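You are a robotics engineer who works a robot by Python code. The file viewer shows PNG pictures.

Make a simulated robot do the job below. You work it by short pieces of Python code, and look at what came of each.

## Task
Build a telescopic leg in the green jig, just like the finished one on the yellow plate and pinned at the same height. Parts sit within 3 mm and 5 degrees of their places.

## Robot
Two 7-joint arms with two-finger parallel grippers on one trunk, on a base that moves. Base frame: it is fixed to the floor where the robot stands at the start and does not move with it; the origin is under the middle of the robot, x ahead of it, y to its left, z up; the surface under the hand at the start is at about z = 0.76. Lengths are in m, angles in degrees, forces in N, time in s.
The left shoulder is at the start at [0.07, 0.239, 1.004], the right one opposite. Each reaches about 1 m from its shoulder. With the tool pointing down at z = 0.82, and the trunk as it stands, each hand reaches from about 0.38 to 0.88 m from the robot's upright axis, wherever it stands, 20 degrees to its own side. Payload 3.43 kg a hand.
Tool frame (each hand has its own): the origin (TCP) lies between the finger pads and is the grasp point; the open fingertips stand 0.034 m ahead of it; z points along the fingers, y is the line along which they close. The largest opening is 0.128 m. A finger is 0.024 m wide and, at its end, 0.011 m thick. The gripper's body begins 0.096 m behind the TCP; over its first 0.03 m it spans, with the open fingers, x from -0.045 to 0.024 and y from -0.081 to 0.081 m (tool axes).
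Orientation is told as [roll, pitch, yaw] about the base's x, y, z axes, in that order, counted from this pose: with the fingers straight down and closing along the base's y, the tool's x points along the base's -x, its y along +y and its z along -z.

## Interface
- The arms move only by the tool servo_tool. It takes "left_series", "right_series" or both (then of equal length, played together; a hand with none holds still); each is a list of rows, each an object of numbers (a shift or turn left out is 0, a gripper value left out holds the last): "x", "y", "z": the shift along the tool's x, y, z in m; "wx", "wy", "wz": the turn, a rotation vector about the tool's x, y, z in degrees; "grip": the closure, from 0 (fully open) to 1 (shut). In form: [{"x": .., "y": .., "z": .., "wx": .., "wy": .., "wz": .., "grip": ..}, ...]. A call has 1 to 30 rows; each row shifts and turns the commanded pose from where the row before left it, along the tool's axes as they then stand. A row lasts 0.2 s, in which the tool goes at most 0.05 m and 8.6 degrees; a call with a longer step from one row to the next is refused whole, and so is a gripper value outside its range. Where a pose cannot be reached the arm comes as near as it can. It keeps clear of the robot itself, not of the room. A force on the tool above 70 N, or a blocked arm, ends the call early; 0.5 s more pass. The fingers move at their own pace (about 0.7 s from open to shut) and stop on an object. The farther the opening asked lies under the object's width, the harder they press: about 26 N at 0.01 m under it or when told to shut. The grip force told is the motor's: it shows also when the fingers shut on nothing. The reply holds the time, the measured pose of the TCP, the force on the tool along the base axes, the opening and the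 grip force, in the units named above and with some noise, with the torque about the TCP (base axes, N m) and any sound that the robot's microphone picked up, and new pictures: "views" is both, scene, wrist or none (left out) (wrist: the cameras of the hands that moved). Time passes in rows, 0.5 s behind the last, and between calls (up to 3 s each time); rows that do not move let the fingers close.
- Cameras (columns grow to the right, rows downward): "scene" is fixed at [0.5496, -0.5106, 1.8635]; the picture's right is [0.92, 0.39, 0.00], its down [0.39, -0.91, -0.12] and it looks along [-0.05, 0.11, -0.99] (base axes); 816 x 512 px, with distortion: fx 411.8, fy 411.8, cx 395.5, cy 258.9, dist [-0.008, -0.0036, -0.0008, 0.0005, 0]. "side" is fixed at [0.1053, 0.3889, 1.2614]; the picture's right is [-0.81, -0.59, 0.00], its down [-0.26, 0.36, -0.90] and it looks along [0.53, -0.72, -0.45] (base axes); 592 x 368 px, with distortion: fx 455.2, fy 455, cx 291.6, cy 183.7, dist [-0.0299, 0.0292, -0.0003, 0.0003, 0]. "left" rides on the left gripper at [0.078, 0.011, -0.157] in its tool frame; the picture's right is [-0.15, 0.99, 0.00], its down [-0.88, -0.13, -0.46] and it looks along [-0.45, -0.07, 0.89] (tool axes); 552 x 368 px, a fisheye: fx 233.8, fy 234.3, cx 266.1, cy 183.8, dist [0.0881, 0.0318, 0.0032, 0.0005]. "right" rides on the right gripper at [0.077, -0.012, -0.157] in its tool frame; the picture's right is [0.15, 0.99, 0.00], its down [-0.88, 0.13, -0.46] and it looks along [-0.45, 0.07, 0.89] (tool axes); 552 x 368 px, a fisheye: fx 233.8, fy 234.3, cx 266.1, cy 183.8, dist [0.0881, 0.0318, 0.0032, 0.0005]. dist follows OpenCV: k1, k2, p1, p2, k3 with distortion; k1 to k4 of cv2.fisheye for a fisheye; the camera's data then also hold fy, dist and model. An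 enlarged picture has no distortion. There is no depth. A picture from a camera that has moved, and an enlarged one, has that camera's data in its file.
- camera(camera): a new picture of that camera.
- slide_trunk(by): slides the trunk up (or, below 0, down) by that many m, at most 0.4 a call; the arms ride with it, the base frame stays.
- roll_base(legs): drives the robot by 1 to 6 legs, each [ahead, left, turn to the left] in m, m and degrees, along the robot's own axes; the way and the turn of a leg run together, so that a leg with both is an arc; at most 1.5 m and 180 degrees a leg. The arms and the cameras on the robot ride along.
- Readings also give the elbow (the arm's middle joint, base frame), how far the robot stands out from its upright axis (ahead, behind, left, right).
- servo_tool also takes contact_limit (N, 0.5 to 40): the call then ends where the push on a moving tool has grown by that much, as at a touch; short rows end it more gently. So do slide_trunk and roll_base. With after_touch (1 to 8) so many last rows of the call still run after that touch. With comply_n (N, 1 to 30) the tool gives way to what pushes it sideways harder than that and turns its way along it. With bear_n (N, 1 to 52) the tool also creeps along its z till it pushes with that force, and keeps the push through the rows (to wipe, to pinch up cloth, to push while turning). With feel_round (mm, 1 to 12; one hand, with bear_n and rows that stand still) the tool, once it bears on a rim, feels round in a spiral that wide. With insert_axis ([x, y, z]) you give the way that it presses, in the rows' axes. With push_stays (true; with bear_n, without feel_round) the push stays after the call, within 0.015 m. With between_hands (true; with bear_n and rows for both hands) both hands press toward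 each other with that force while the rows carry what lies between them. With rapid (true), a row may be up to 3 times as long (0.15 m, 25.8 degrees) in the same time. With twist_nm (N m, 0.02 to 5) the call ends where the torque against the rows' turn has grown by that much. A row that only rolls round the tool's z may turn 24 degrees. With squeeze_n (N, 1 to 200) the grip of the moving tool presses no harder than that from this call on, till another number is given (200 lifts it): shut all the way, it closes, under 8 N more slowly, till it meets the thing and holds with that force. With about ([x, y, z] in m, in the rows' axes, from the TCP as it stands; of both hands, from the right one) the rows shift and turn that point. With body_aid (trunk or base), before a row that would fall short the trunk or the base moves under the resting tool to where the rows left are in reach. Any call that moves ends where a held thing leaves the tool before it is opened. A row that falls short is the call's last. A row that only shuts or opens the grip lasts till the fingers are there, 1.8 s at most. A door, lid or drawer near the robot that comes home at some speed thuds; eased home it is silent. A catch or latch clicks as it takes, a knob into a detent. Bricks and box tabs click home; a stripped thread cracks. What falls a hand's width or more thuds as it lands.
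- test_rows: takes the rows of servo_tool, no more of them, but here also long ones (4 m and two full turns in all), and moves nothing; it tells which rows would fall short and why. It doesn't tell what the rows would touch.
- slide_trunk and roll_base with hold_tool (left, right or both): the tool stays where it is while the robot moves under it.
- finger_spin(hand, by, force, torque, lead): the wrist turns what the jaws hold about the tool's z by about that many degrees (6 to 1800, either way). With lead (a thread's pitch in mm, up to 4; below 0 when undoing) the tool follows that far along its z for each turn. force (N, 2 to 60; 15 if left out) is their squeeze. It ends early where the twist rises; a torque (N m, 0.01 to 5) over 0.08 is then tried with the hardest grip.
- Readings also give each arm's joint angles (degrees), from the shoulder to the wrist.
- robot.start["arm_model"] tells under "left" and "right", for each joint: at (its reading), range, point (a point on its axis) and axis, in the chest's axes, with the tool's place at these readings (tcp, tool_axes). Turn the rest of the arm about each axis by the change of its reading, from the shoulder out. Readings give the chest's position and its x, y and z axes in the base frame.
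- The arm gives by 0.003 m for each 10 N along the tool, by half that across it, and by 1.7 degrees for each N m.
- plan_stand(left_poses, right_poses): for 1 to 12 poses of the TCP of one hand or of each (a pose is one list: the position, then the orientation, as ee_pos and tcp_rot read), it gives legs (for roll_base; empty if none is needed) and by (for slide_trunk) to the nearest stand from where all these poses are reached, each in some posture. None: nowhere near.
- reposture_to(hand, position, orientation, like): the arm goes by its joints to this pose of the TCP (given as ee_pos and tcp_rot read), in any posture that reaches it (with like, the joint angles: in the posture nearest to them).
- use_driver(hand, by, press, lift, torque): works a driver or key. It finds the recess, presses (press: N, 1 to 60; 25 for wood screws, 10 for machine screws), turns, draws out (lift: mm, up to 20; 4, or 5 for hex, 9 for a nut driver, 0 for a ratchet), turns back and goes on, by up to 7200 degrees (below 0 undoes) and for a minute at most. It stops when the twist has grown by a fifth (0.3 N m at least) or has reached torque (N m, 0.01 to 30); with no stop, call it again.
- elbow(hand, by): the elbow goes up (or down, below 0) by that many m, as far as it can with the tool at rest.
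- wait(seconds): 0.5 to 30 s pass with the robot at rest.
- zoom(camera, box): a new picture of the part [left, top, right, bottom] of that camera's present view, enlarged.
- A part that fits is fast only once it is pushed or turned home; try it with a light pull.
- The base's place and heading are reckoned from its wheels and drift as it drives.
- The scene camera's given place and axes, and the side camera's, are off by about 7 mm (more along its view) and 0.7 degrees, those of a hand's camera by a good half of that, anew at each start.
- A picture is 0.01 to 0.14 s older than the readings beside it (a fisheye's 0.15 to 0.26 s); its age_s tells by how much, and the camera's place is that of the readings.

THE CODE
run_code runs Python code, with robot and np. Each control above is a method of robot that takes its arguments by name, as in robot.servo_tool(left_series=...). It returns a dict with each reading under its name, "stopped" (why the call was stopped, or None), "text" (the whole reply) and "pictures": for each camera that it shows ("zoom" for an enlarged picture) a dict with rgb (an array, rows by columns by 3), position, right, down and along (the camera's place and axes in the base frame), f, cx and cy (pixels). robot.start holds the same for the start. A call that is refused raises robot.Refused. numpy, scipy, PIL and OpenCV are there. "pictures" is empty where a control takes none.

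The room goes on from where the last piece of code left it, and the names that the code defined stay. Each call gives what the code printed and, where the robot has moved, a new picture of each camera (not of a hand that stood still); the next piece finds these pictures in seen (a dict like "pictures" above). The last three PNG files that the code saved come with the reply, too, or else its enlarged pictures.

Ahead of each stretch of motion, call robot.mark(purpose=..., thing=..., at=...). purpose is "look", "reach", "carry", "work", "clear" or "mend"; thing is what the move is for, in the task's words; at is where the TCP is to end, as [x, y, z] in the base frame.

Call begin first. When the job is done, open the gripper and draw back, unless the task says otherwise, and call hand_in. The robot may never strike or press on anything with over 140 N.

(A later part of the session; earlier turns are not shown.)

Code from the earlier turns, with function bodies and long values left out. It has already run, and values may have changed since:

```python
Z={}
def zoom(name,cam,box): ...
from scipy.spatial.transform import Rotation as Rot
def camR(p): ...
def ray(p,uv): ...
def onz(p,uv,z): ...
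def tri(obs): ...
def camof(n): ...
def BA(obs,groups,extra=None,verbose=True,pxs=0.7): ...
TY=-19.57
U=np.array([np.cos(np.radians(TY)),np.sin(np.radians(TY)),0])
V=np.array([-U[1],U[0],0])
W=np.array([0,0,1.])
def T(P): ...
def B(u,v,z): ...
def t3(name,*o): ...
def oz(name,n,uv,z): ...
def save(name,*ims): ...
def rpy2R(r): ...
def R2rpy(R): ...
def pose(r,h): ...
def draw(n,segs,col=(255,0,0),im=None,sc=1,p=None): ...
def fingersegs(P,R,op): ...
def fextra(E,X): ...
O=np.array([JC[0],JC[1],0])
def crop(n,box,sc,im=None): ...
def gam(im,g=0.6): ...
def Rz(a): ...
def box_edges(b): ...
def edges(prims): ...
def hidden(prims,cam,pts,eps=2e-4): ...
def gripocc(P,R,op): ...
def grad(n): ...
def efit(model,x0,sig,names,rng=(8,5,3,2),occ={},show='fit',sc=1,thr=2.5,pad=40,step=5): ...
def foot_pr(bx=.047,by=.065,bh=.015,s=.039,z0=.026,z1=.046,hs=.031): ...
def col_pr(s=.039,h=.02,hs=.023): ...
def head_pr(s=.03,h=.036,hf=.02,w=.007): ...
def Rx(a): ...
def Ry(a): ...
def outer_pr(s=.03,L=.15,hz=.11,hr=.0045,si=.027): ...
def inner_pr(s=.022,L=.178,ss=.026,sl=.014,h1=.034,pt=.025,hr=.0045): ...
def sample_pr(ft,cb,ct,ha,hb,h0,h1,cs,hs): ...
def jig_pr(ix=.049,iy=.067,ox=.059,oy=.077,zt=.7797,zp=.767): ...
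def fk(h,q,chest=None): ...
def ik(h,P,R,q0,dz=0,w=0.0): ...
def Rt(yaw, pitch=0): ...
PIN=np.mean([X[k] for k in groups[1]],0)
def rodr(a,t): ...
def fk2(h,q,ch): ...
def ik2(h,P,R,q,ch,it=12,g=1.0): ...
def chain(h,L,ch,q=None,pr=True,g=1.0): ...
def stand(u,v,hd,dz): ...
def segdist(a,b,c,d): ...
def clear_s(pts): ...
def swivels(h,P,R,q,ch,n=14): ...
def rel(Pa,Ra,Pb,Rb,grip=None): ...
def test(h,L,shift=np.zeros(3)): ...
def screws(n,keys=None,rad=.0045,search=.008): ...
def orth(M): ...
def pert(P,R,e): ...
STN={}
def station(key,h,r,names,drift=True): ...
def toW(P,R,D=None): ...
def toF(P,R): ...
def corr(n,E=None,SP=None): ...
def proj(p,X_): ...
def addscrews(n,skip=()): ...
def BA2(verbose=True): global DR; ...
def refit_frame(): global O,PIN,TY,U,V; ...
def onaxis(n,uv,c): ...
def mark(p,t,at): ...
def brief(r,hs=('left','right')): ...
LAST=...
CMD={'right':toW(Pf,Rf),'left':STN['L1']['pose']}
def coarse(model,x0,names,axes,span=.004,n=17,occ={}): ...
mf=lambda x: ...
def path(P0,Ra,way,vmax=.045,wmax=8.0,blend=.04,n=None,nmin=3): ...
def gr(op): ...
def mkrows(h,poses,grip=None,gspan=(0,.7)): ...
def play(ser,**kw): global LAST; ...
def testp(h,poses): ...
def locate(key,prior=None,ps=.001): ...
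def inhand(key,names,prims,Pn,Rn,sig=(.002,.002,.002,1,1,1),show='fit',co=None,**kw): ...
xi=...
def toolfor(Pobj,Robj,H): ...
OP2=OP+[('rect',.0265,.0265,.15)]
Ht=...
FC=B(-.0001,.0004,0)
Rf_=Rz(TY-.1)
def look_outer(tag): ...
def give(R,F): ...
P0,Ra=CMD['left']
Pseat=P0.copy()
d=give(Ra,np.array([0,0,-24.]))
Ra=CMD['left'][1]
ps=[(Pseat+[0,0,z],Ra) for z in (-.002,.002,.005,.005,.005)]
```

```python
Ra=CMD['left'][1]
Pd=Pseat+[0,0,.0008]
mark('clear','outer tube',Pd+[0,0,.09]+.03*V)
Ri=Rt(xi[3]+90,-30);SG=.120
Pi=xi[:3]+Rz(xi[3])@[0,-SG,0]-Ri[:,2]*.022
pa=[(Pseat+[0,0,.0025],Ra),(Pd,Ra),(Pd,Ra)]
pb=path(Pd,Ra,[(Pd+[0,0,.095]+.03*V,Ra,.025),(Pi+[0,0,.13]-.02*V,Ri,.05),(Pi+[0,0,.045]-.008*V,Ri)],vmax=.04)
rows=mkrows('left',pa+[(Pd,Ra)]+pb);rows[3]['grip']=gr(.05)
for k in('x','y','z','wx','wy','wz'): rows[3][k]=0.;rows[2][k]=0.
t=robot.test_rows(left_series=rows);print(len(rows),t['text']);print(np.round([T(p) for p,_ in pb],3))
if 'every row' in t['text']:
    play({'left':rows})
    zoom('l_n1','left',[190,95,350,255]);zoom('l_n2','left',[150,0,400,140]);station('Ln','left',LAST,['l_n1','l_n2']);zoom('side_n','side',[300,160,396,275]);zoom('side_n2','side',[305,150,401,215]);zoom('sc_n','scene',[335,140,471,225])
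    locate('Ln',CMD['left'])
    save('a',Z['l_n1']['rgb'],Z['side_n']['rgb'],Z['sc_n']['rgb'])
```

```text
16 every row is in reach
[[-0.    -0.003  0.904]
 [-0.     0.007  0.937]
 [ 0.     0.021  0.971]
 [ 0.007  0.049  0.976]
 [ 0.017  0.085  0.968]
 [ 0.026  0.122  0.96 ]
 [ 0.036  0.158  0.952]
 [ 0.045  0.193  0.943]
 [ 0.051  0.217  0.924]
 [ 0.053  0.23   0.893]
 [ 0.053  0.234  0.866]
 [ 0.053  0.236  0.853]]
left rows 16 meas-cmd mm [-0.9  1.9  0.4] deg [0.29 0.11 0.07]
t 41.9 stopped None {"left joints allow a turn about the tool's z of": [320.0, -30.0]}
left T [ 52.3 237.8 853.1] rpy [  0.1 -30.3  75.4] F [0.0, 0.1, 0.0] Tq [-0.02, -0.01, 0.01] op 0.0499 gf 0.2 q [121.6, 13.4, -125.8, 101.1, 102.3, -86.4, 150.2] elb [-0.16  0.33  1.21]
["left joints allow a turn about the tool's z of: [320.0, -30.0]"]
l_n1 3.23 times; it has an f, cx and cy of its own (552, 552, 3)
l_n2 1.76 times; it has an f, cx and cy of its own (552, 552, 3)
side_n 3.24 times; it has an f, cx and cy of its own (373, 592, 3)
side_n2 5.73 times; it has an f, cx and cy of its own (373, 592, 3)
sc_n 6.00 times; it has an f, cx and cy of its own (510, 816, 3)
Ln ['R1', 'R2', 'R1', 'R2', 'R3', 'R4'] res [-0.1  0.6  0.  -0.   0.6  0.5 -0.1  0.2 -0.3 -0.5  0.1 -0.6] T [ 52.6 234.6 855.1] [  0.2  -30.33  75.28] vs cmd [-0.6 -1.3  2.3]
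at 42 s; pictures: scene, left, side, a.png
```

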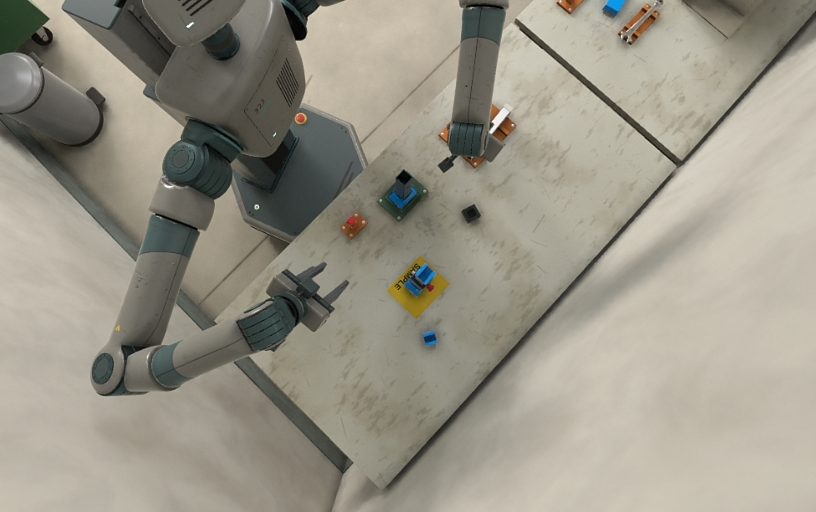

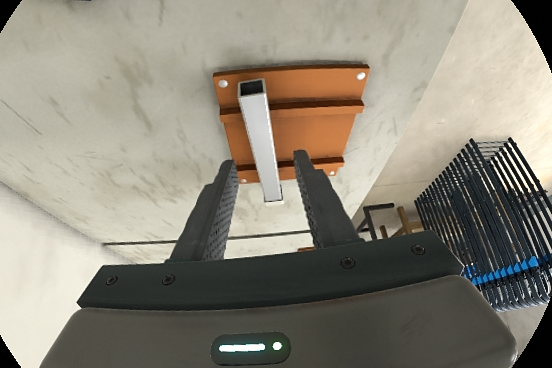

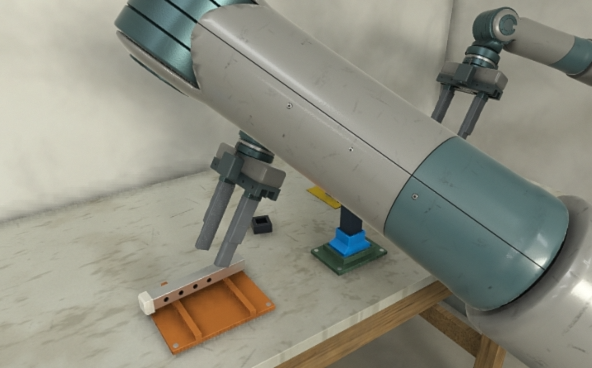

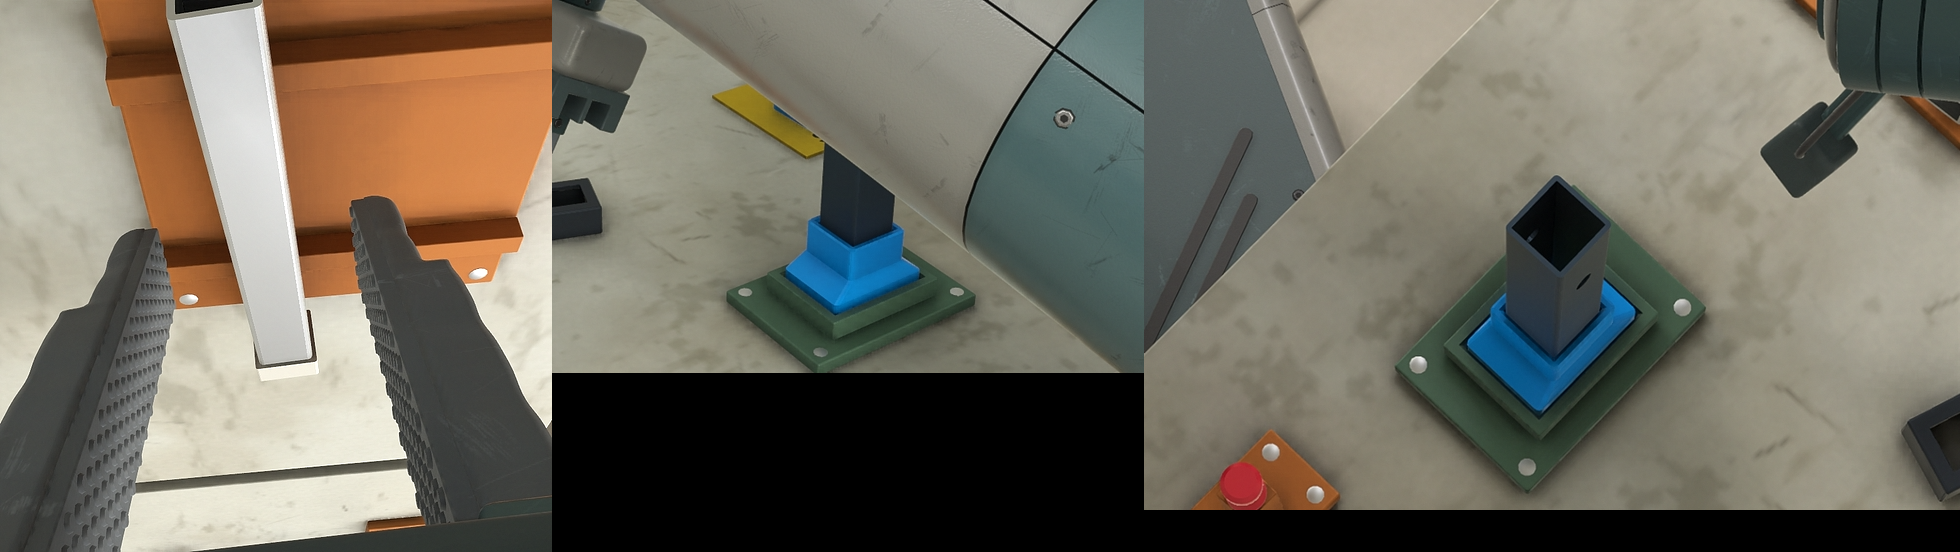

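```python
for uv in [(113,107),(400,67),(108,83)]: oz('rail','l_n1',uv,.778)
IP=inner_pr(.0216,.18,.025,.014,.035,.025,.0043)+[('rect',.018,.018,.18)]
oc={n:[gripocc(*STN['Ln']['pose'],.05)] for n in ['l_n1','l_n2']}
x=efit(lambda x:(x[:3],Rz(x[3])@Rx(90),IP),xi[:4],[.002,.002,.0005,1],['l_n1','l_n2'],rng=(4,3,2),show=None,occ=oc);print(x,T(x[:3]),xi[:4])
xi[:4]=(xi[:4]+x)/2
Ri=Rt(xi[3]+90,-30);Pi=xi[:3]+Rz(xi[3])@[0,-SG,0]-Ri[:,2]*.0215
CMD['left']=STN['Ln']['pose']
mark('reach','inner tube',Pi)
ps=path(*CMD['left'],[(Pi,Ri)],n=5)
play({'left':mkrows('left',ps,gr(.04))+[{'x':0.},{'grip':1.}]})
zoom('l_o1','left',[170,70,370,255]);station('Lo','left',LAST,['l_o1']);zoom('side_o','side',[132,240,282,358]);locate('Lo',CMD['left'])
Hin=(Ri.T@(xi[:3]-Pi),Ri.T@Rz(xi[3])@Rx(90))
Hi=inhand('Lo',['l_o1','side_o'],IP,*Hin,sig=(.002,.002,.003,.5,.1,.05),show='a',sc=1.2,co=[2])
```

```text
rail [ 0.6024 -0.0462  0.778 ] T [ 89.1 239.  778. ]
rail [ 0.523 -0.024  0.778] T [  6.9 233.5 778. ]
rail [ 0.5991 -0.0543  0.778 ] T [ 88.7 230.3 778. ]
[  0.6031   0.0967   0.7887 -14.7952] [0.0421 0.3739 0.7887] [  0.6033   0.0971   0.7887 -14.6614]
left rows 7 meas-cmd mm [ 0.   3.1 -1.7] deg [0.1  0.01 0.09]
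t 43.7 stopped None {'left_mean force': [-0.19, 0.18, 0.29], 'right_mean force': [0.25, 0.03, 0.01], "left joints allow a turn about the tool's z of": [320.0, -20.0]}
left T [ 53.  247.  805.6] rpy [  0.  -30.1  75.4] F [0.2, 0.2, 1.0] Tq [0.03, 0.01, 0.09] op 0.0218 gf 26.0 q [117.4, 13.7, -127.6, 101.4, 98.2, -83.7, 152.4] elb [-0.14  0.34  1.18]
['left_mean force: [-0.19, 0.18, 0.29]', 'right_mean force: [0.25, 0.03, 0.01]', "left joints allow a turn about the tool's z of: [320.0, -20.0]"]
l_o1 2.49 times; it has an f, cx and cy of its own (552, 552, 3)
side_o 3.13 times; it has an f, cx and cy of its own (373, 592, 3)
Lo ['R1', 'R3'] res [ 0.1  0.3 -0.  -0.2] T [ 53.6 244.3 806.7] [  0.1  -30.11  75.35] vs cmd [ 0.6  0.5 -0.6]
inhand [0.05 0.13 0.03] [-0.28  0.07  0.02]
at 44 s; pictures: scene, left, side, a.png
```

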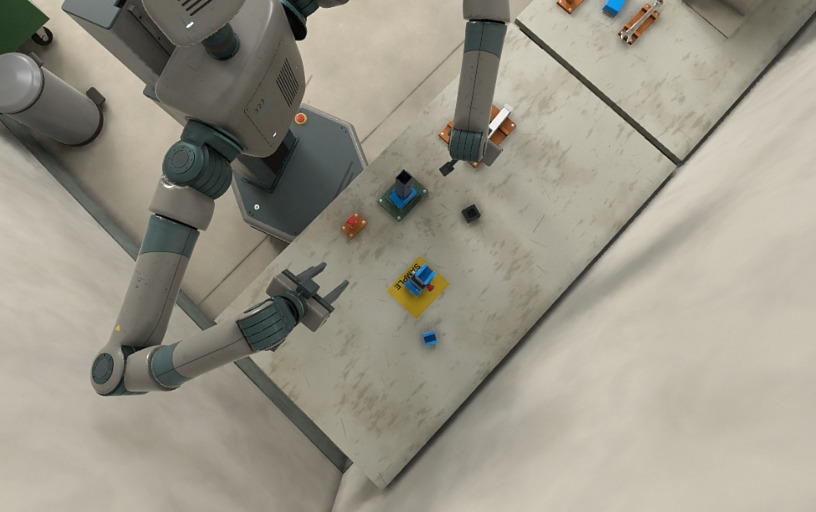

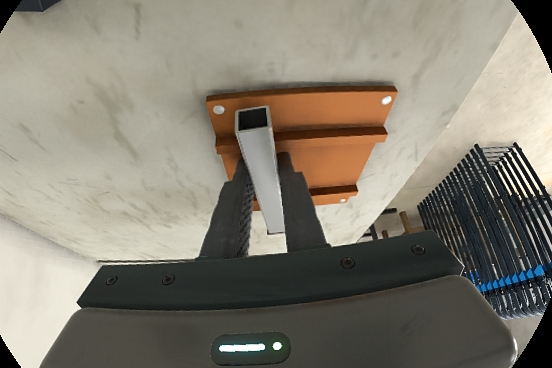

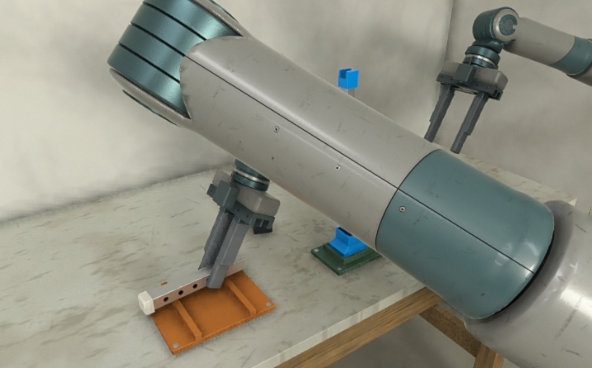

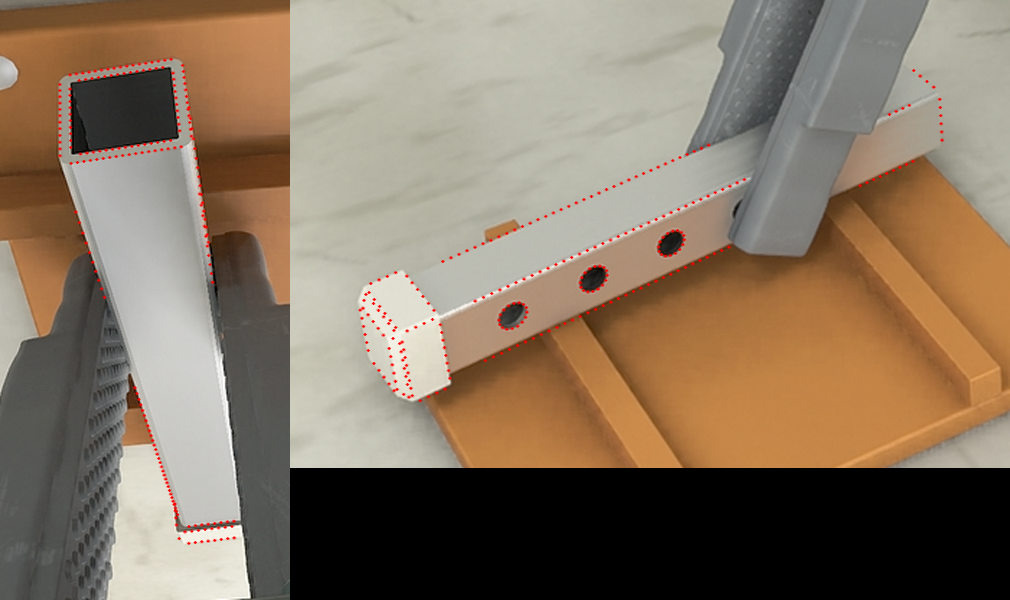

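```python
xO=efit(lambda x:(x[:3],Rz(x[3]),OP2+[('occ',0,0,.039,.039,-.01,.033)]),[*O[:2],.7793,TY],[.002,.002,.0002,1],['sc_n'],rng=(3,2,2),show=None);print('outer',T(xO[:3])*1000,xO[3]-TY)
Pe,Re=toolfor(np.r_[xO[:2],.940],Rz(TY+.2),Hi)
mark('carry','inner tube',Pe-[0,0,.0857])
CMD['left']=STN['Lo']['pose'];z0=LAST['chest position'][2]
LAST=robot.slide_trunk(by=.28,hold_tool='right');brief(LAST);print(LAST['chest position'],z0)
Pm,Rm=toW(*pose(LAST,'left'));dz=Pm[2]-CMD['left'][0][2];print(dz)
if LAST['stopped'] is None and abs(dz-.28)<.006 and LAST['left_opening']>.02:
    CMD['left']=(CMD['left'][0]+[0,0,.28],CMD['left'][1])
    ps=path(*CMD['left'],[(Pe+.02*V+[0,0,.016],Re,.02),(Pe,Re)],vmax=.035,wmax=7)
    t=robot.test_rows(left_series=mkrows('left',ps+[(Pe-[0,0,.09],Re)]));print(len(ps),t['text'])
    if 'every row' in t['text']: play({'left':mkrows('left',ps)})
```

```text
outer [  0.614   -0.3362 779.2896] -0.4765142713068222
t 48.4 stopped None {}
left T [  52.   247.2 1085.8] rpy [ -0.1 -29.9  75.3] F [-0.3, 0.1, -2.3] Tq [-0.13, 0.04, -0.04] op 0.0219 gf 25.3 q [117.9, 13.6, -128.2, 101.7, 98.6, -82.9, 152.4] elb [-0.15  0.34  1.46]
right T [  39.6 -290.3  928.3] rpy [ -0.2 -30.2  75.5] F [0.1, -0.8, 0.5] Tq [0.0, 0.02, 0.0] op 0.0562 gf 0.0 q [78.3, 83.8, -105.0, 127.4, 91.7, -44.5, -39.4] elb [-0.11 -0.69  1.26]
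[-0.0326, -0.1934, 1.2829] 1.0044
0.27909790841788173
16 every row is in reach
left rows 16 meas-cmd mm [-0.4  3.3 -1.7] deg [ 0.32 -0.08  0.14]
t 52.3 stopped None {"left joints allow a turn about the tool's z of": [310.0, -80.0]}
left T [  -0.1   20.9 1069.1] rpy [-0.3 59.4 70.6] F [-0.8, 0.0, -1.0] Tq [0.02, -0.02, 0.0] op 0.0219 gf 25.9 q [82.4, 37.3, -94.9, 111.4, 129.7, -39.9, 119.3] elb [-0.22  0.48  1.23]
["left joints allow a turn about the tool's z of: [310.0, -80.0]"]
at 52 s; pictures: scene, left, side
```

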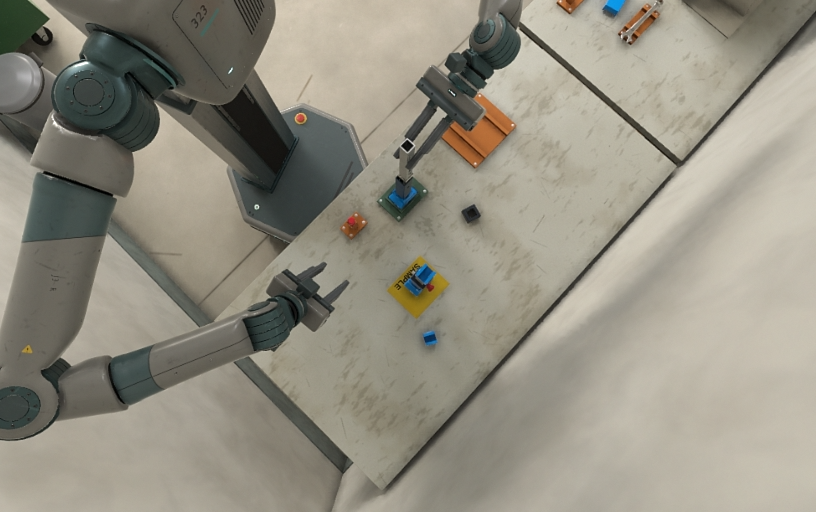

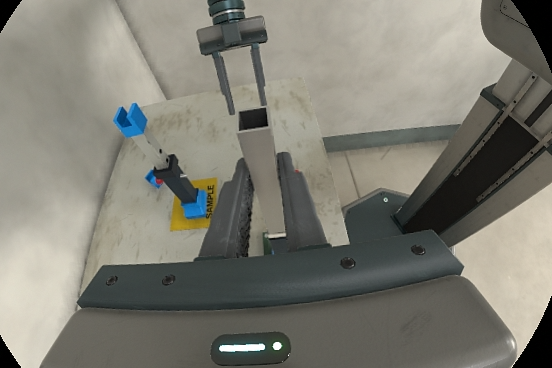

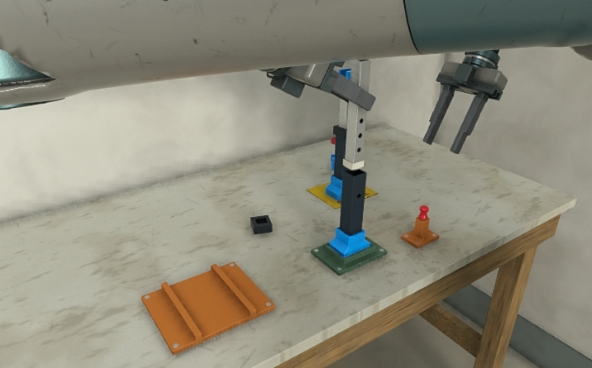

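```python
zoom('side_p1','side',[306,145,402,205]);zoom('side_p2','side',[308,95,404,155]);zoom('sc_p','scene',[337,130,473,215]);zoom('l_p1','left',[240,200,310,270]);zoom('l_p2','left',[170,70,370,255])
station('Lp','left',LAST,['l_p1','l_p2']);locate('Lp',CMD['left'])
OP3=outer_pr(.0293,.15,.11,.0043)+[('rect',.026,.026,.15),('occ',0,0,.039,.039,-.01,.033)]
def m6(Pn,Rn,pr):
    def m(x):
        p,r=pert(Pn,Rn,x);return p,r,pr
    return m
def show6(nm,P,R,*zs): print(nm,[np.round(T(P+R[:,2]*z)*1000,2).tolist() for z in zs],np.round(Rot.from_matrix(Rz(-TY)@R).as_euler('xyz',degrees=True),2))
P,R=STN['Lp']['pose'];In=(P+R@Hi[0],R@Hi[1]);g=gripocc(P,R,.022)
nm=['side_p1','side_p2','sc_p'];oc={n:[g] for n in nm};m=m6(*In,IP)
x=coarse(m,np.zeros(6),nm,[0,1,2],span=.002,n=9,occ=oc);x=efit(m,x,[.002]*3+[.5,.5,.2],nm,rng=(3,2,2),occ=oc,show='a');In=pert(*In,x);show6('inner',*In,0,.18)
nm=['side_p1','sc_n','side_n'];m=m6(np.r_[O[:2],.7793],Rz(TY+.3),OP3)
x=efit(m,np.zeros(6),[.002]*3+[.1,.1,.5],nm[:2],rng=(3,2,2),occ={'side_p1':[(*In,IP)]},show='b');Ou=pert(np.r_[O[:2],.7793],Rz(TY+.3),x);show6('outer',*Ou,0,.15)
save('c',gam(crop('side_p1',[220,60,380,240],3)),gam(Z['l_p1']['rgb']),gam(crop('sc_p',[310,200,490,380],3)))
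```

```text
side_p1 6.15 times; it has an f, cx and cy of its own (373, 592, 3)
side_p2 6.15 times; it has an f, cx and cy of its own (373, 592, 3)
sc_p 6.00 times; it has an f, cx and cy of its own (510, 816, 3)
l_p1 7.51 times; it has an f, cx and cy of its own (552, 552, 3)
l_p2 2.49 times; it has an f, cx and cy of its own (552, 552, 3)
Lp [] res [] T [   0.1   19.5 1070.1] [-0.32 59.53 70.48] vs cmd [-0.3  2.  -0.7]
inner [[1.83, 2.92, 938.54], [2.03, 1.76, 1118.53]] [0.37 0.06 1.26]
outer [[0.77, -0.35, 779.27], [0.77, -0.37, 929.27]] [ 0.01 -0.    1.49]
at 52 s; pictures: a.png, b.png, c.png
```

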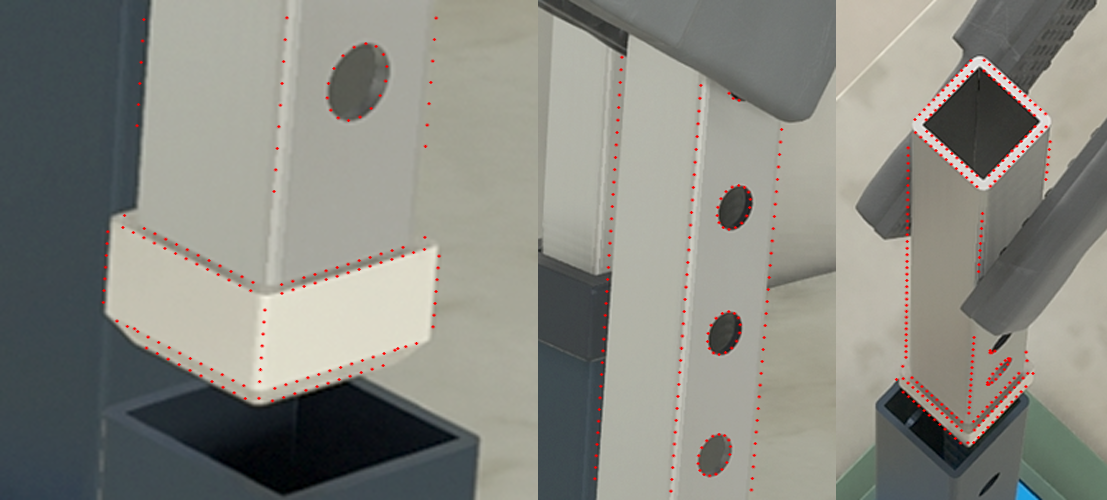

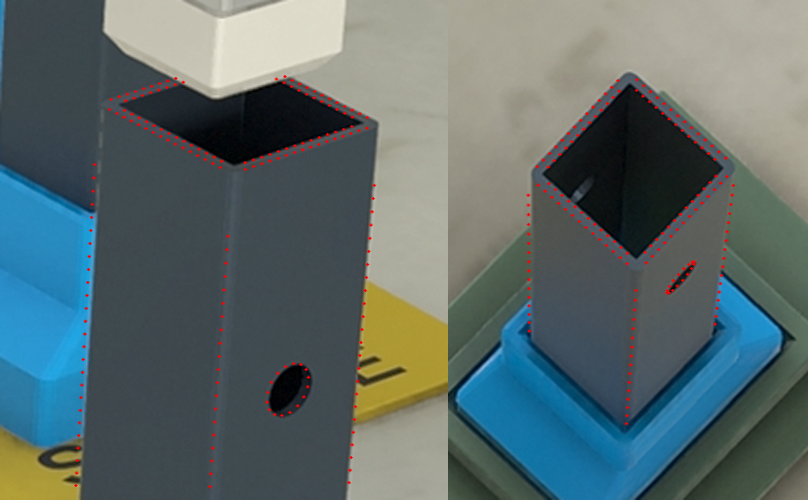

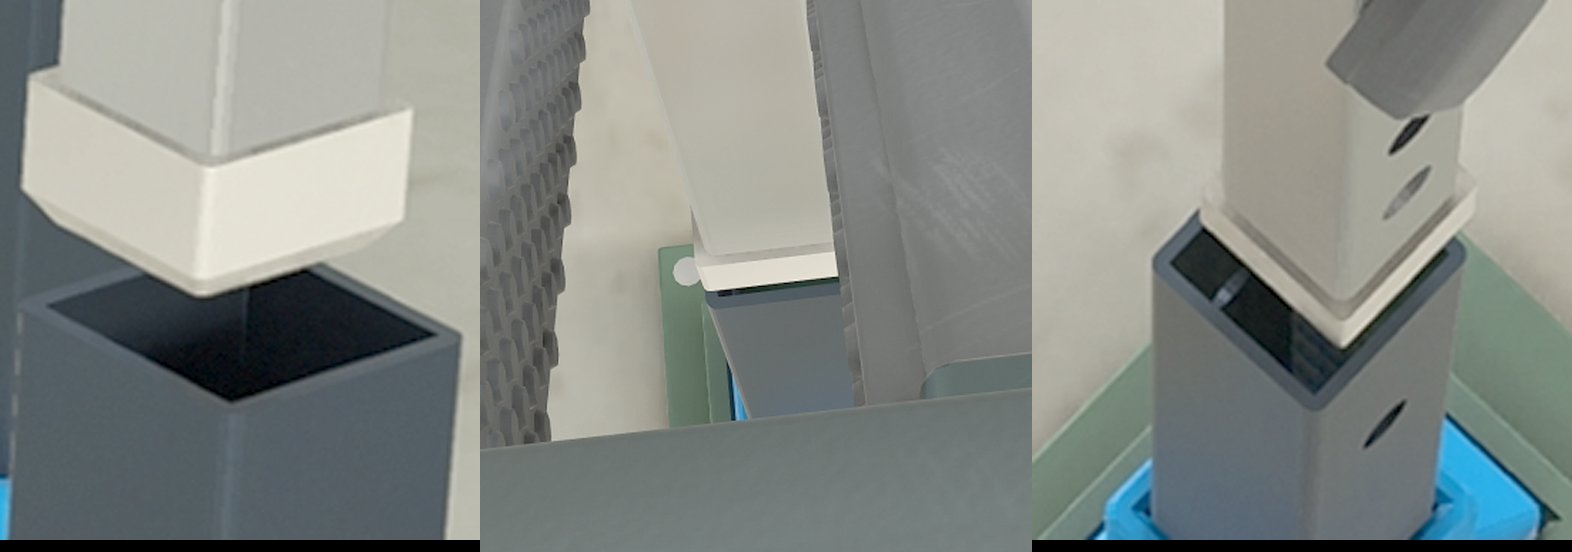

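```python
P,R=STN['Lp']['pose'];gp=In[0]+In[1][:,2]*SG;P=P+gp-(P+R@(Hi[0]+Hi[1][:,2]*SG));CMD['left']=(P,R)
Rin=Rz(-.9)@In[1];Hi2=(R.T@(In[0]-P),R.T@Rin)
LC=np.r_[Ou[0][:2],0];RL=Rz(TY+.45)
zs=[.937,.934,.931,.927,.922,.914,.904,.894,.884,.874,.865,.858,.8543]
ps=[toolfor(LC+[0,0,z],RL,Hi2) for z in zs]
mark('carry','inner tube',ps[-1][0])
play({'left':mkrows('left',ps)},contact_limit=5)
def look_leg(tag,z=.8543,more=[],sc=True):
    global In,Ou
    zoom('side_'+tag,'side',[300,135,408,203]);zoom('sc_'+tag,'scene',[337,130,473,215]);nm=['side_'+tag]+(['sc_'+tag] if sc else [])
    g=[gripocc(*CMD['left'],LAST['left_opening'])]+more
    m=m6(LC+[0,0,.7793],RL,OP3);oc={n:g+[(LC,RL,[('occ',0,0,.023,.023,.93,z+.18)])] for n in nm}
    x=efit(m,np.zeros(6),[.001,.001,.0002,.3,.3,.5],nm,rng=(4,3,2),occ=oc,show='b');Ou=m(x)[:2];show6('outer',*Ou,0,.11,.15)
    m=m6(LC+[0,0,z],RL,IP);oc={n:g+[(*Ou,[('occ',0,0,.03,.03,0,.15)])] for n in nm}
    x=coarse(m,np.zeros(6),nm,[0,1,2],span=.002,n=9,occ=oc);x=efit(m,x,[.001,.001,.002,.8,.8,.5],nm,rng=(4,3,2),occ=oc,show='a');In=m(x)[:2];show6('inner',*In,0,.035,.18)
look_leg('q')
```

```text
left rows 13 meas-cmd mm [-1.9  0.3  1. ] deg [-0.2   0.02  0.06]
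t 56.5 stopped None {"left joints allow a turn about the tool's z of": [300.0, -90.0]}
left T [ -1.5  17.8 986.1] rpy [-0.4 60.1 70.6] F [0.0, 1.3, -1.5] Tq [0.08, -0.04, -0.02] op 0.0219 gf 26.2 q [74.2, 35.9, -96.7, 107.1, 127.7, -37.8, 111.7] elb [-0.23  0.47  1.18]
["left joints allow a turn about the tool's z of: [300.0, -90.0]"]
side_q 5.47 times; it has an f, cx and cy of its own (373, 592, 3)
sc_q 6.00 times; it has an f, cx and cy of its own (510, 816, 3)
outer [[1.31, -0.32, 779.29], [1.11, -0.43, 889.29], [1.03, -0.47, 929.29]] [ 0.05 -0.11  1.97]
inner [[-0.07, -0.55, 856.28], [0.07, -0.48, 891.28], [0.64, -0.16, 1036.28]] [-0.12  0.23  1.19]
at 57 s; pictures: scene, left, side, b.png, a.png
```

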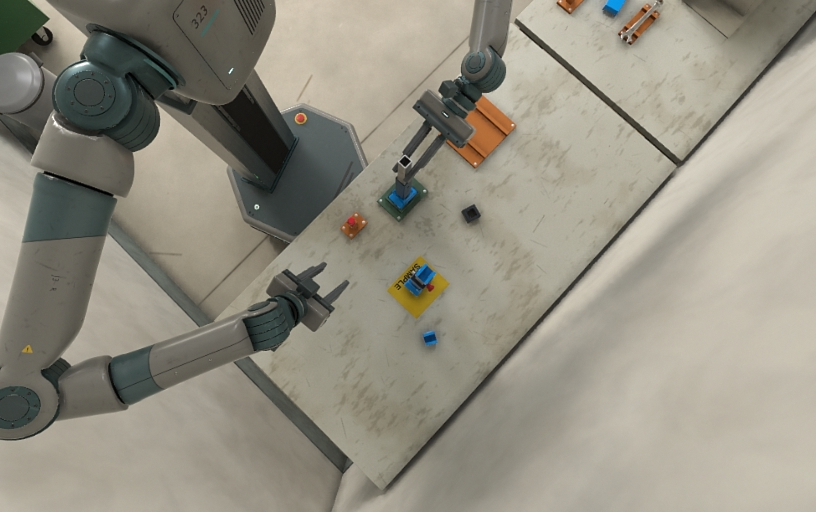

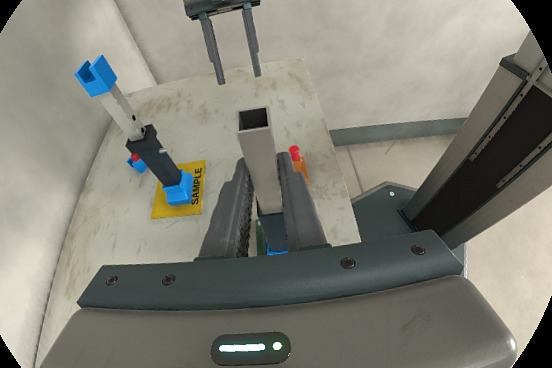

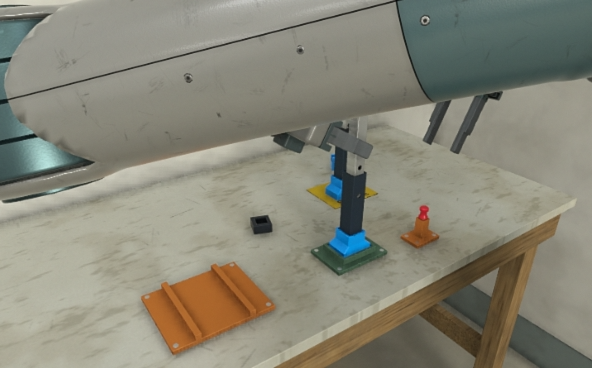

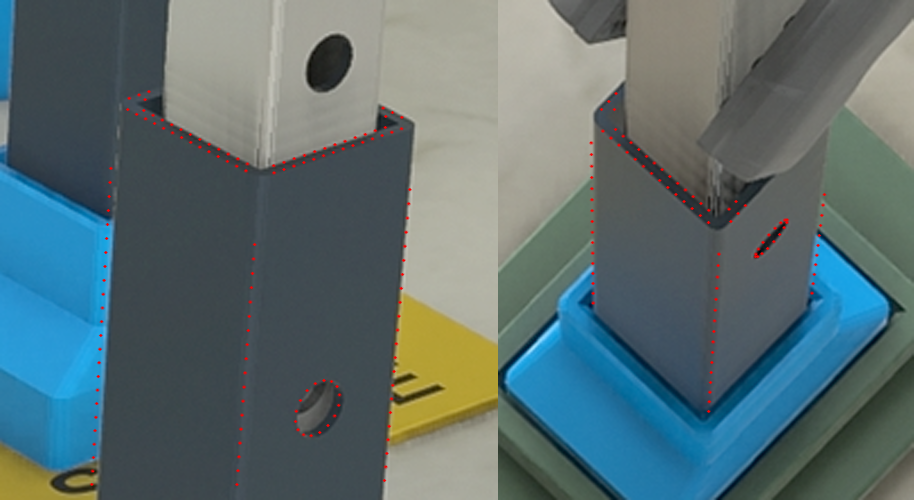

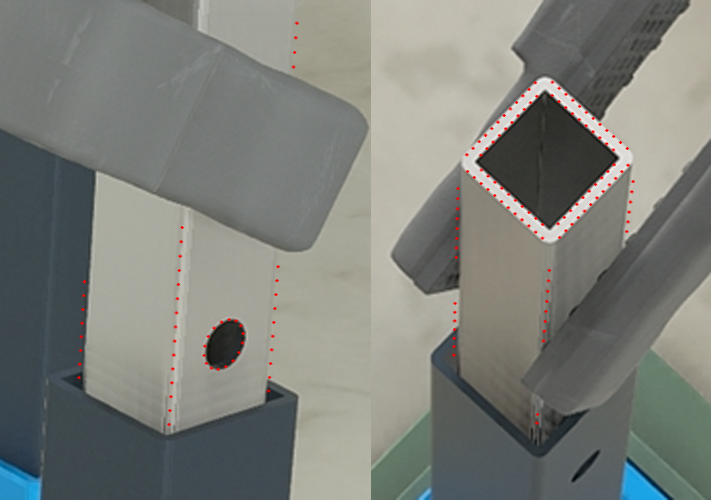

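```python
def onplane(n,uv,P0,nrm):
    p=corr(n);d=ray(p,uv);return p['position']+d*((P0-p['position'])@nrm)/(d@nrm)
def holefit(n,P0,r=.0043,show=None,rng=(4,3,2,2)):
    x=efit(lambda x:(P0+x[0]*V+x[1]*W,RL,[('circ',(0,0,0),0,x[2])]),[0,0,r],[.003,.003,.0005],[n],rng=rng,step=2,show=show,thr=1.5)
    return P0+x[0]*V+x[1]*W,x[2]
ho,ro=holefit('side_p1',LC-.0147*U+[0,0,.8893]);hi,ri=holefit('side_q',LC-.0110*U+[0,0,.941],show='a');print(T(ho)*1000,ro,T(hi)*1000,ri)
dzc=hi[2]-.05-ho[2];print('inner too high by',dzc)
def pin_pr(): return [('circ',(0,0,0),2,.007),('circ',(0,0,-.002),2,.009),('circ',(0,0,-.006),2,.009),('circ',(0,0,-.022),2,.009)]
for nm,uv in [('top',(418,70))]: print(nm,onaxis('side_pin',uv,PIN))
p=corr('side_pin');d=(p['position']-PIN);d[2]=0;d/=np.linalg.norm(d)
print('base',onaxis('side_pin',(360+268/5,50+453/5),PIN+d*.009),'rim top',onaxis('side_pin',(360+285/5,50+190/5),PIN+d*.009),'post',onaxis('side_pin',(360+260/5,50+505/5),PIN-.009*U+.009*V))
Rp=Rt(TY+90,-45);ZB=.8095
def pingrasp(zb): return np.r_[PIN[:2],zb+.0008]-Rp@[.012,0,.034]
Pp=pingrasp(ZB);print(T(Pp))
pr_=path(*CMD['right'],[(Pp-Rp[:,2]*.035,Rp)],vmax=.035)
Pl,Rl=CMD['left'];pl=path(Pl,Rl,[(Pl-[0,0,dzc]+.0004*U,Rl)],n=len(pr_))
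mark('reach','pin',Pp)
play({'right':mkrows('right',pr_,gr(.036)),'left':mkrows('left',pl)})
zoom('r_r1','right',[215,90,325,215]);station('Rr','right',LAST,['r_r1']);zoom('side_r','side',[375,170,471,250]);zoom('side_r2','side',[308,150,404,210]);locate('Rr',CMD['right'])
hi,ri=holefit('side_r2',LC-.0110*U+[0,0,.9395]);print(T(hi)*1000,ri)
P,R=STN['Rr']['pose']
save('a',draw('r_r1',fingersegs(P,R,LAST['right_opening'])+[(a+np.r_[PIN[:2],ZB+.022],b+np.r_[PIN[:2],ZB+.022]) for a,b in edges(pin_pr())],col=(255,255,0),sc=1.5),draw('side_r',fingersegs(P,R,LAST['right_opening'])+[(a+np.r_[PIN[:2],ZB+.022],b+np.r_[PIN[:2],ZB+.022]) for a,b in edges(pin_pr())],col=(255,255,0),sc=2))
save('b',gam(crop('side_r2',[200,60,400,330],3)))
```

```text
[-13.9285  -1.3132 888.9235] 0.004291770615365502 [-10.2285  -1.2846 941.0455] 0.004255359117090836
inner too high by 0.0021219366345418544
top (np.float64(0.8312137915552616), np.float64(0.00017590673619385802))
base (np.float64(0.8093556887280728), np.float64(0.0018783440182227721)) rim top (np.float64(0.8293345381374141), np.float64(0.00038230914142848806)) post (np.float64(0.807388167833176), np.float64(0.00015842278508816567))
[-0.0398 -0.165   0.8428]
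right rows 6 meas-cmd mm [0.6 0.6 1. ] deg [ 0.    0.07 -0.17]
left rows 6 meas-cmd mm [-1.3 -1.   0.1] deg [-0.2   0.17  0.  ]
t 58.9 stopped None {"left joints allow a turn about the tool's z of": [300.0, -90.0], "right joints allow a turn about the tool's z of": [190.0, -230.0]}
right T [ -39.2 -189.2  868.6] rpy [  0.1 -45.   70.3] F [0.3, 0.2, -0.1] Tq [-0.03, 0.0, -0.01] op 0.0364 gf 0.0 q [56.1, 74.4, -103.3, 133.3, 50.2, -20.4, -2.0] elb [-0.07 -0.65  1.2 ]
left T [ -0.5  16.6 983. ] rpy [-0.1 60.1 70.8] F [-0.5, 1.2, -3.0] Tq [0.13, 0.0, 0.0] op 0.0219 gf 25.6 q [73.8, 35.7, -96.6, 106.6, 127.8, -38.0, 111.3] elb [-0.22  0.47  1.18]
["left joints allow a turn about the tool's z of: [300.0, -90.0]", "right joints allow a turn about the tool's z of: [190.0, -230.0]"]
r_r1 4.22 times; it has an f, cx and cy of its own (552, 552, 3)
side_r 4.65 times; it has an f, cx and cy of its own (373, 592, 3)
side_r2 6.16 times; it has an f, cx and cy of its own (373, 592, 3)
Rr ['J3', 'P1', 'P2'] res [ 0.2  0.2 -6.3 -0.5  0.2  0.1] T [ -38.7 -189.5  867.1] [  0.01 -44.94  70.36] vs cmd [ 1.1  0.2 -0.5]
[-10.2285  -0.4935 937.8449] 0.004234029697422348
at 59 s; pictures: scene, right, left, side, b.png
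```

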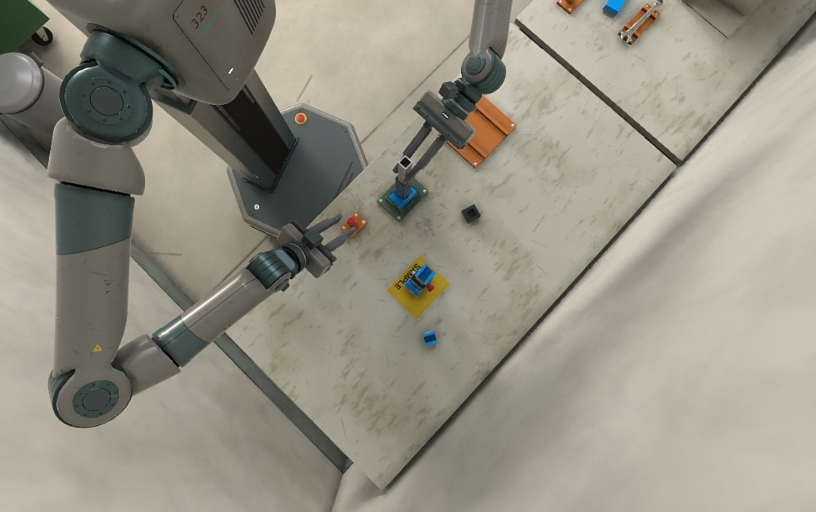

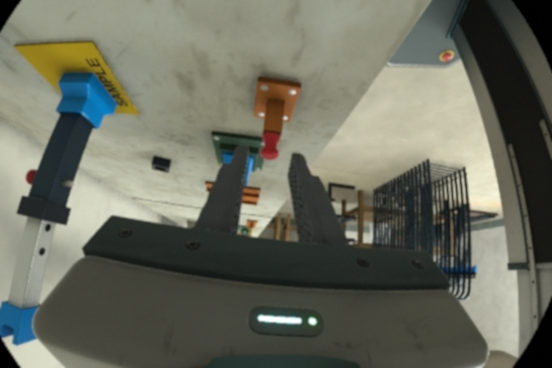

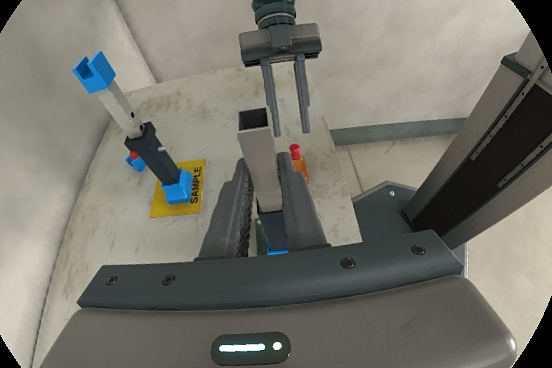

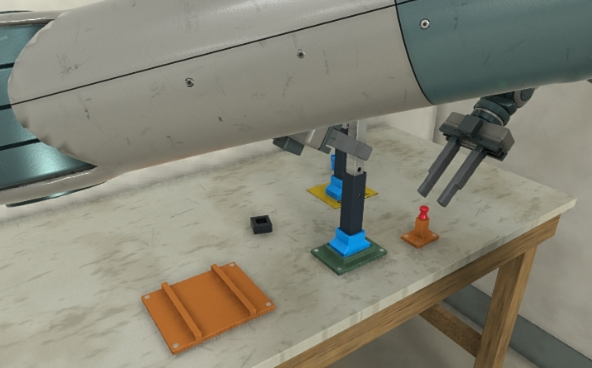

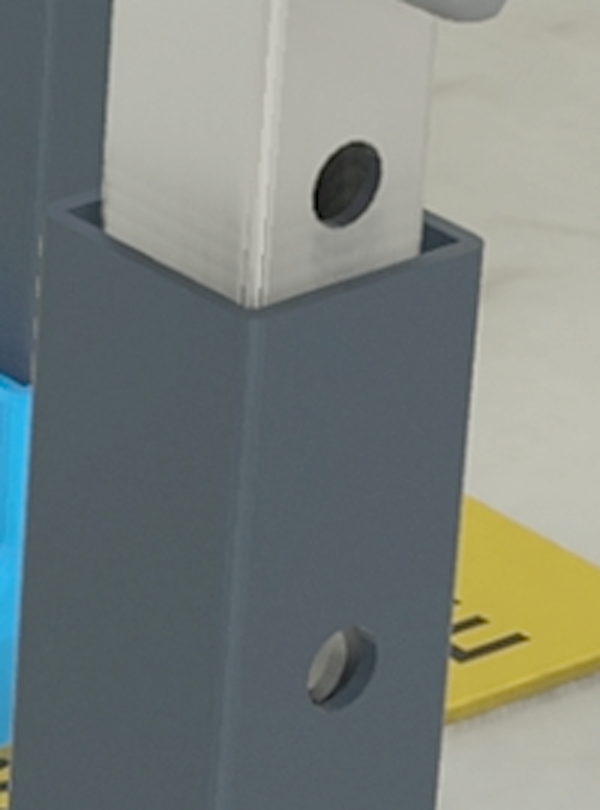

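View /workdir/runs/start0/a.png

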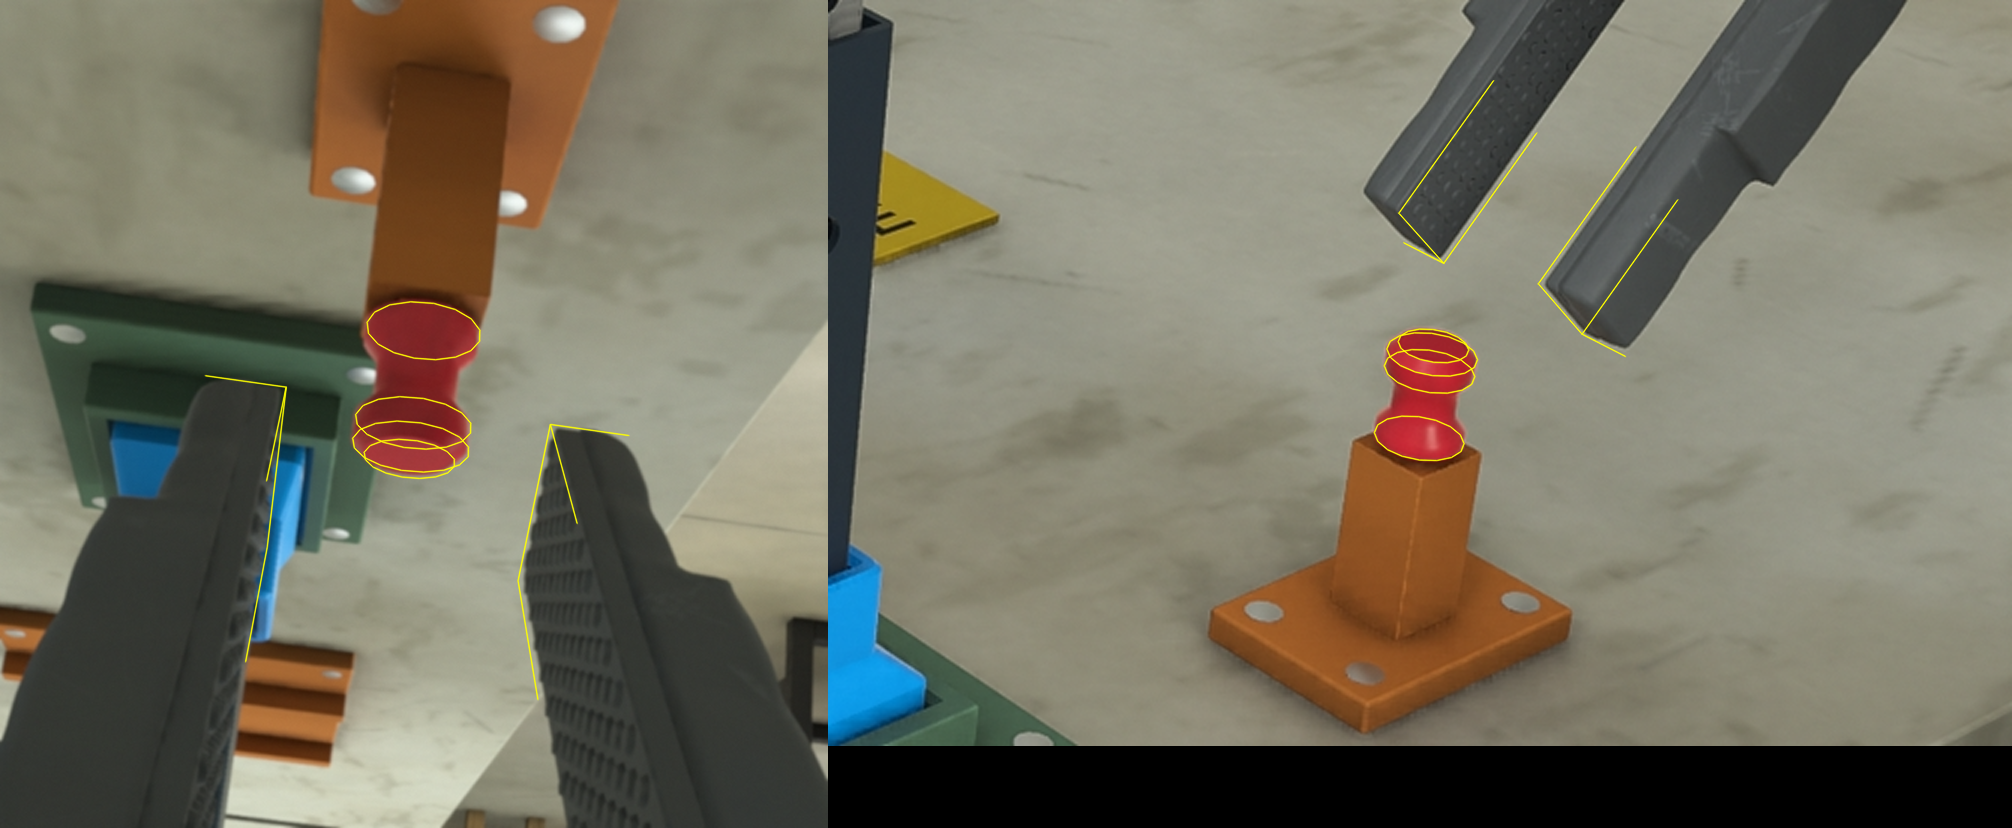

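```python
CMD['right']=STN['Rr']['pose']
Pp=pingrasp(ZB-.0004)+.0003*U
ps=path(*CMD['right'],[(Pp,Rp)],n=5)
play({'right':mkrows('right',ps,gr(.03))+[{'x':0.},{'x':0.},{'grip':1.}]})
zoom('r_s1','right',[215,90,325,215]);station('Rs','right',LAST,['r_s1']);zoom('side_s','side',[375,188,471,250]);locate('Rs',CMD['right'])
zoom('l_s','left',[265,115,335,185])
P,R=STN['Rs']['pose'];print('corner',T(P+R@[.012,0,.034]),T(PIN))
save('a',Z['r_s1']['rgb'],crop('side_s',[150,0,450,300],2),Z['l_s']['rgb'])
```

```text
right rows 8 meas-cmd mm [-0.2  0.1  0.7] deg [ 0.    0.35 -0.08]
t 60.9 stopped None {'left_mean force': [-0.48, 0.5, -2.19], 'right_mean force': [0.31, 0.16, 0.28], "right joints allow a turn about the tool's z of": [190.0, -250.0]}
right T [ -39.8 -164.9  843.1] rpy [  0.5 -45.   70.1] F [-0.7, -0.2, 0.1] Tq [0.02, -0.04, 0.01] op 0.0169 gf 25.7 q [50.9, 69.4, -99.7, 130.8, 43.2, -21.7, 4.3] elb [-0.06 -0.63  1.17]
['left_mean force: [-0.48, 0.5, -2.19]', 'right_mean force: [0.31, 0.16, 0.28]', "right joints allow a turn about the tool's z of: [190.0, -250.0]"]
r_s1 4.22 times; it has an f, cx and cy of its own (552, 552, 3)
side_s 5.99 times; it has an f, cx and cy of its own (373, 592, 3)
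Rs ['P1', 'P2'] res [-6.7  0.   0.5  0.2] T [ -39.8 -164.5  843. ] [  0.34 -45.01  70.15] vs cmd [-0.2  0.5  0.6]
l_s 7.56 times; it has an f, cx and cy of its own (552, 552, 3)
corner [-0.0399 -0.1489  0.8105] [-0.0398 -0.1494  0.7678]
at 61 s; pictures: scene, right, side, a.png
```

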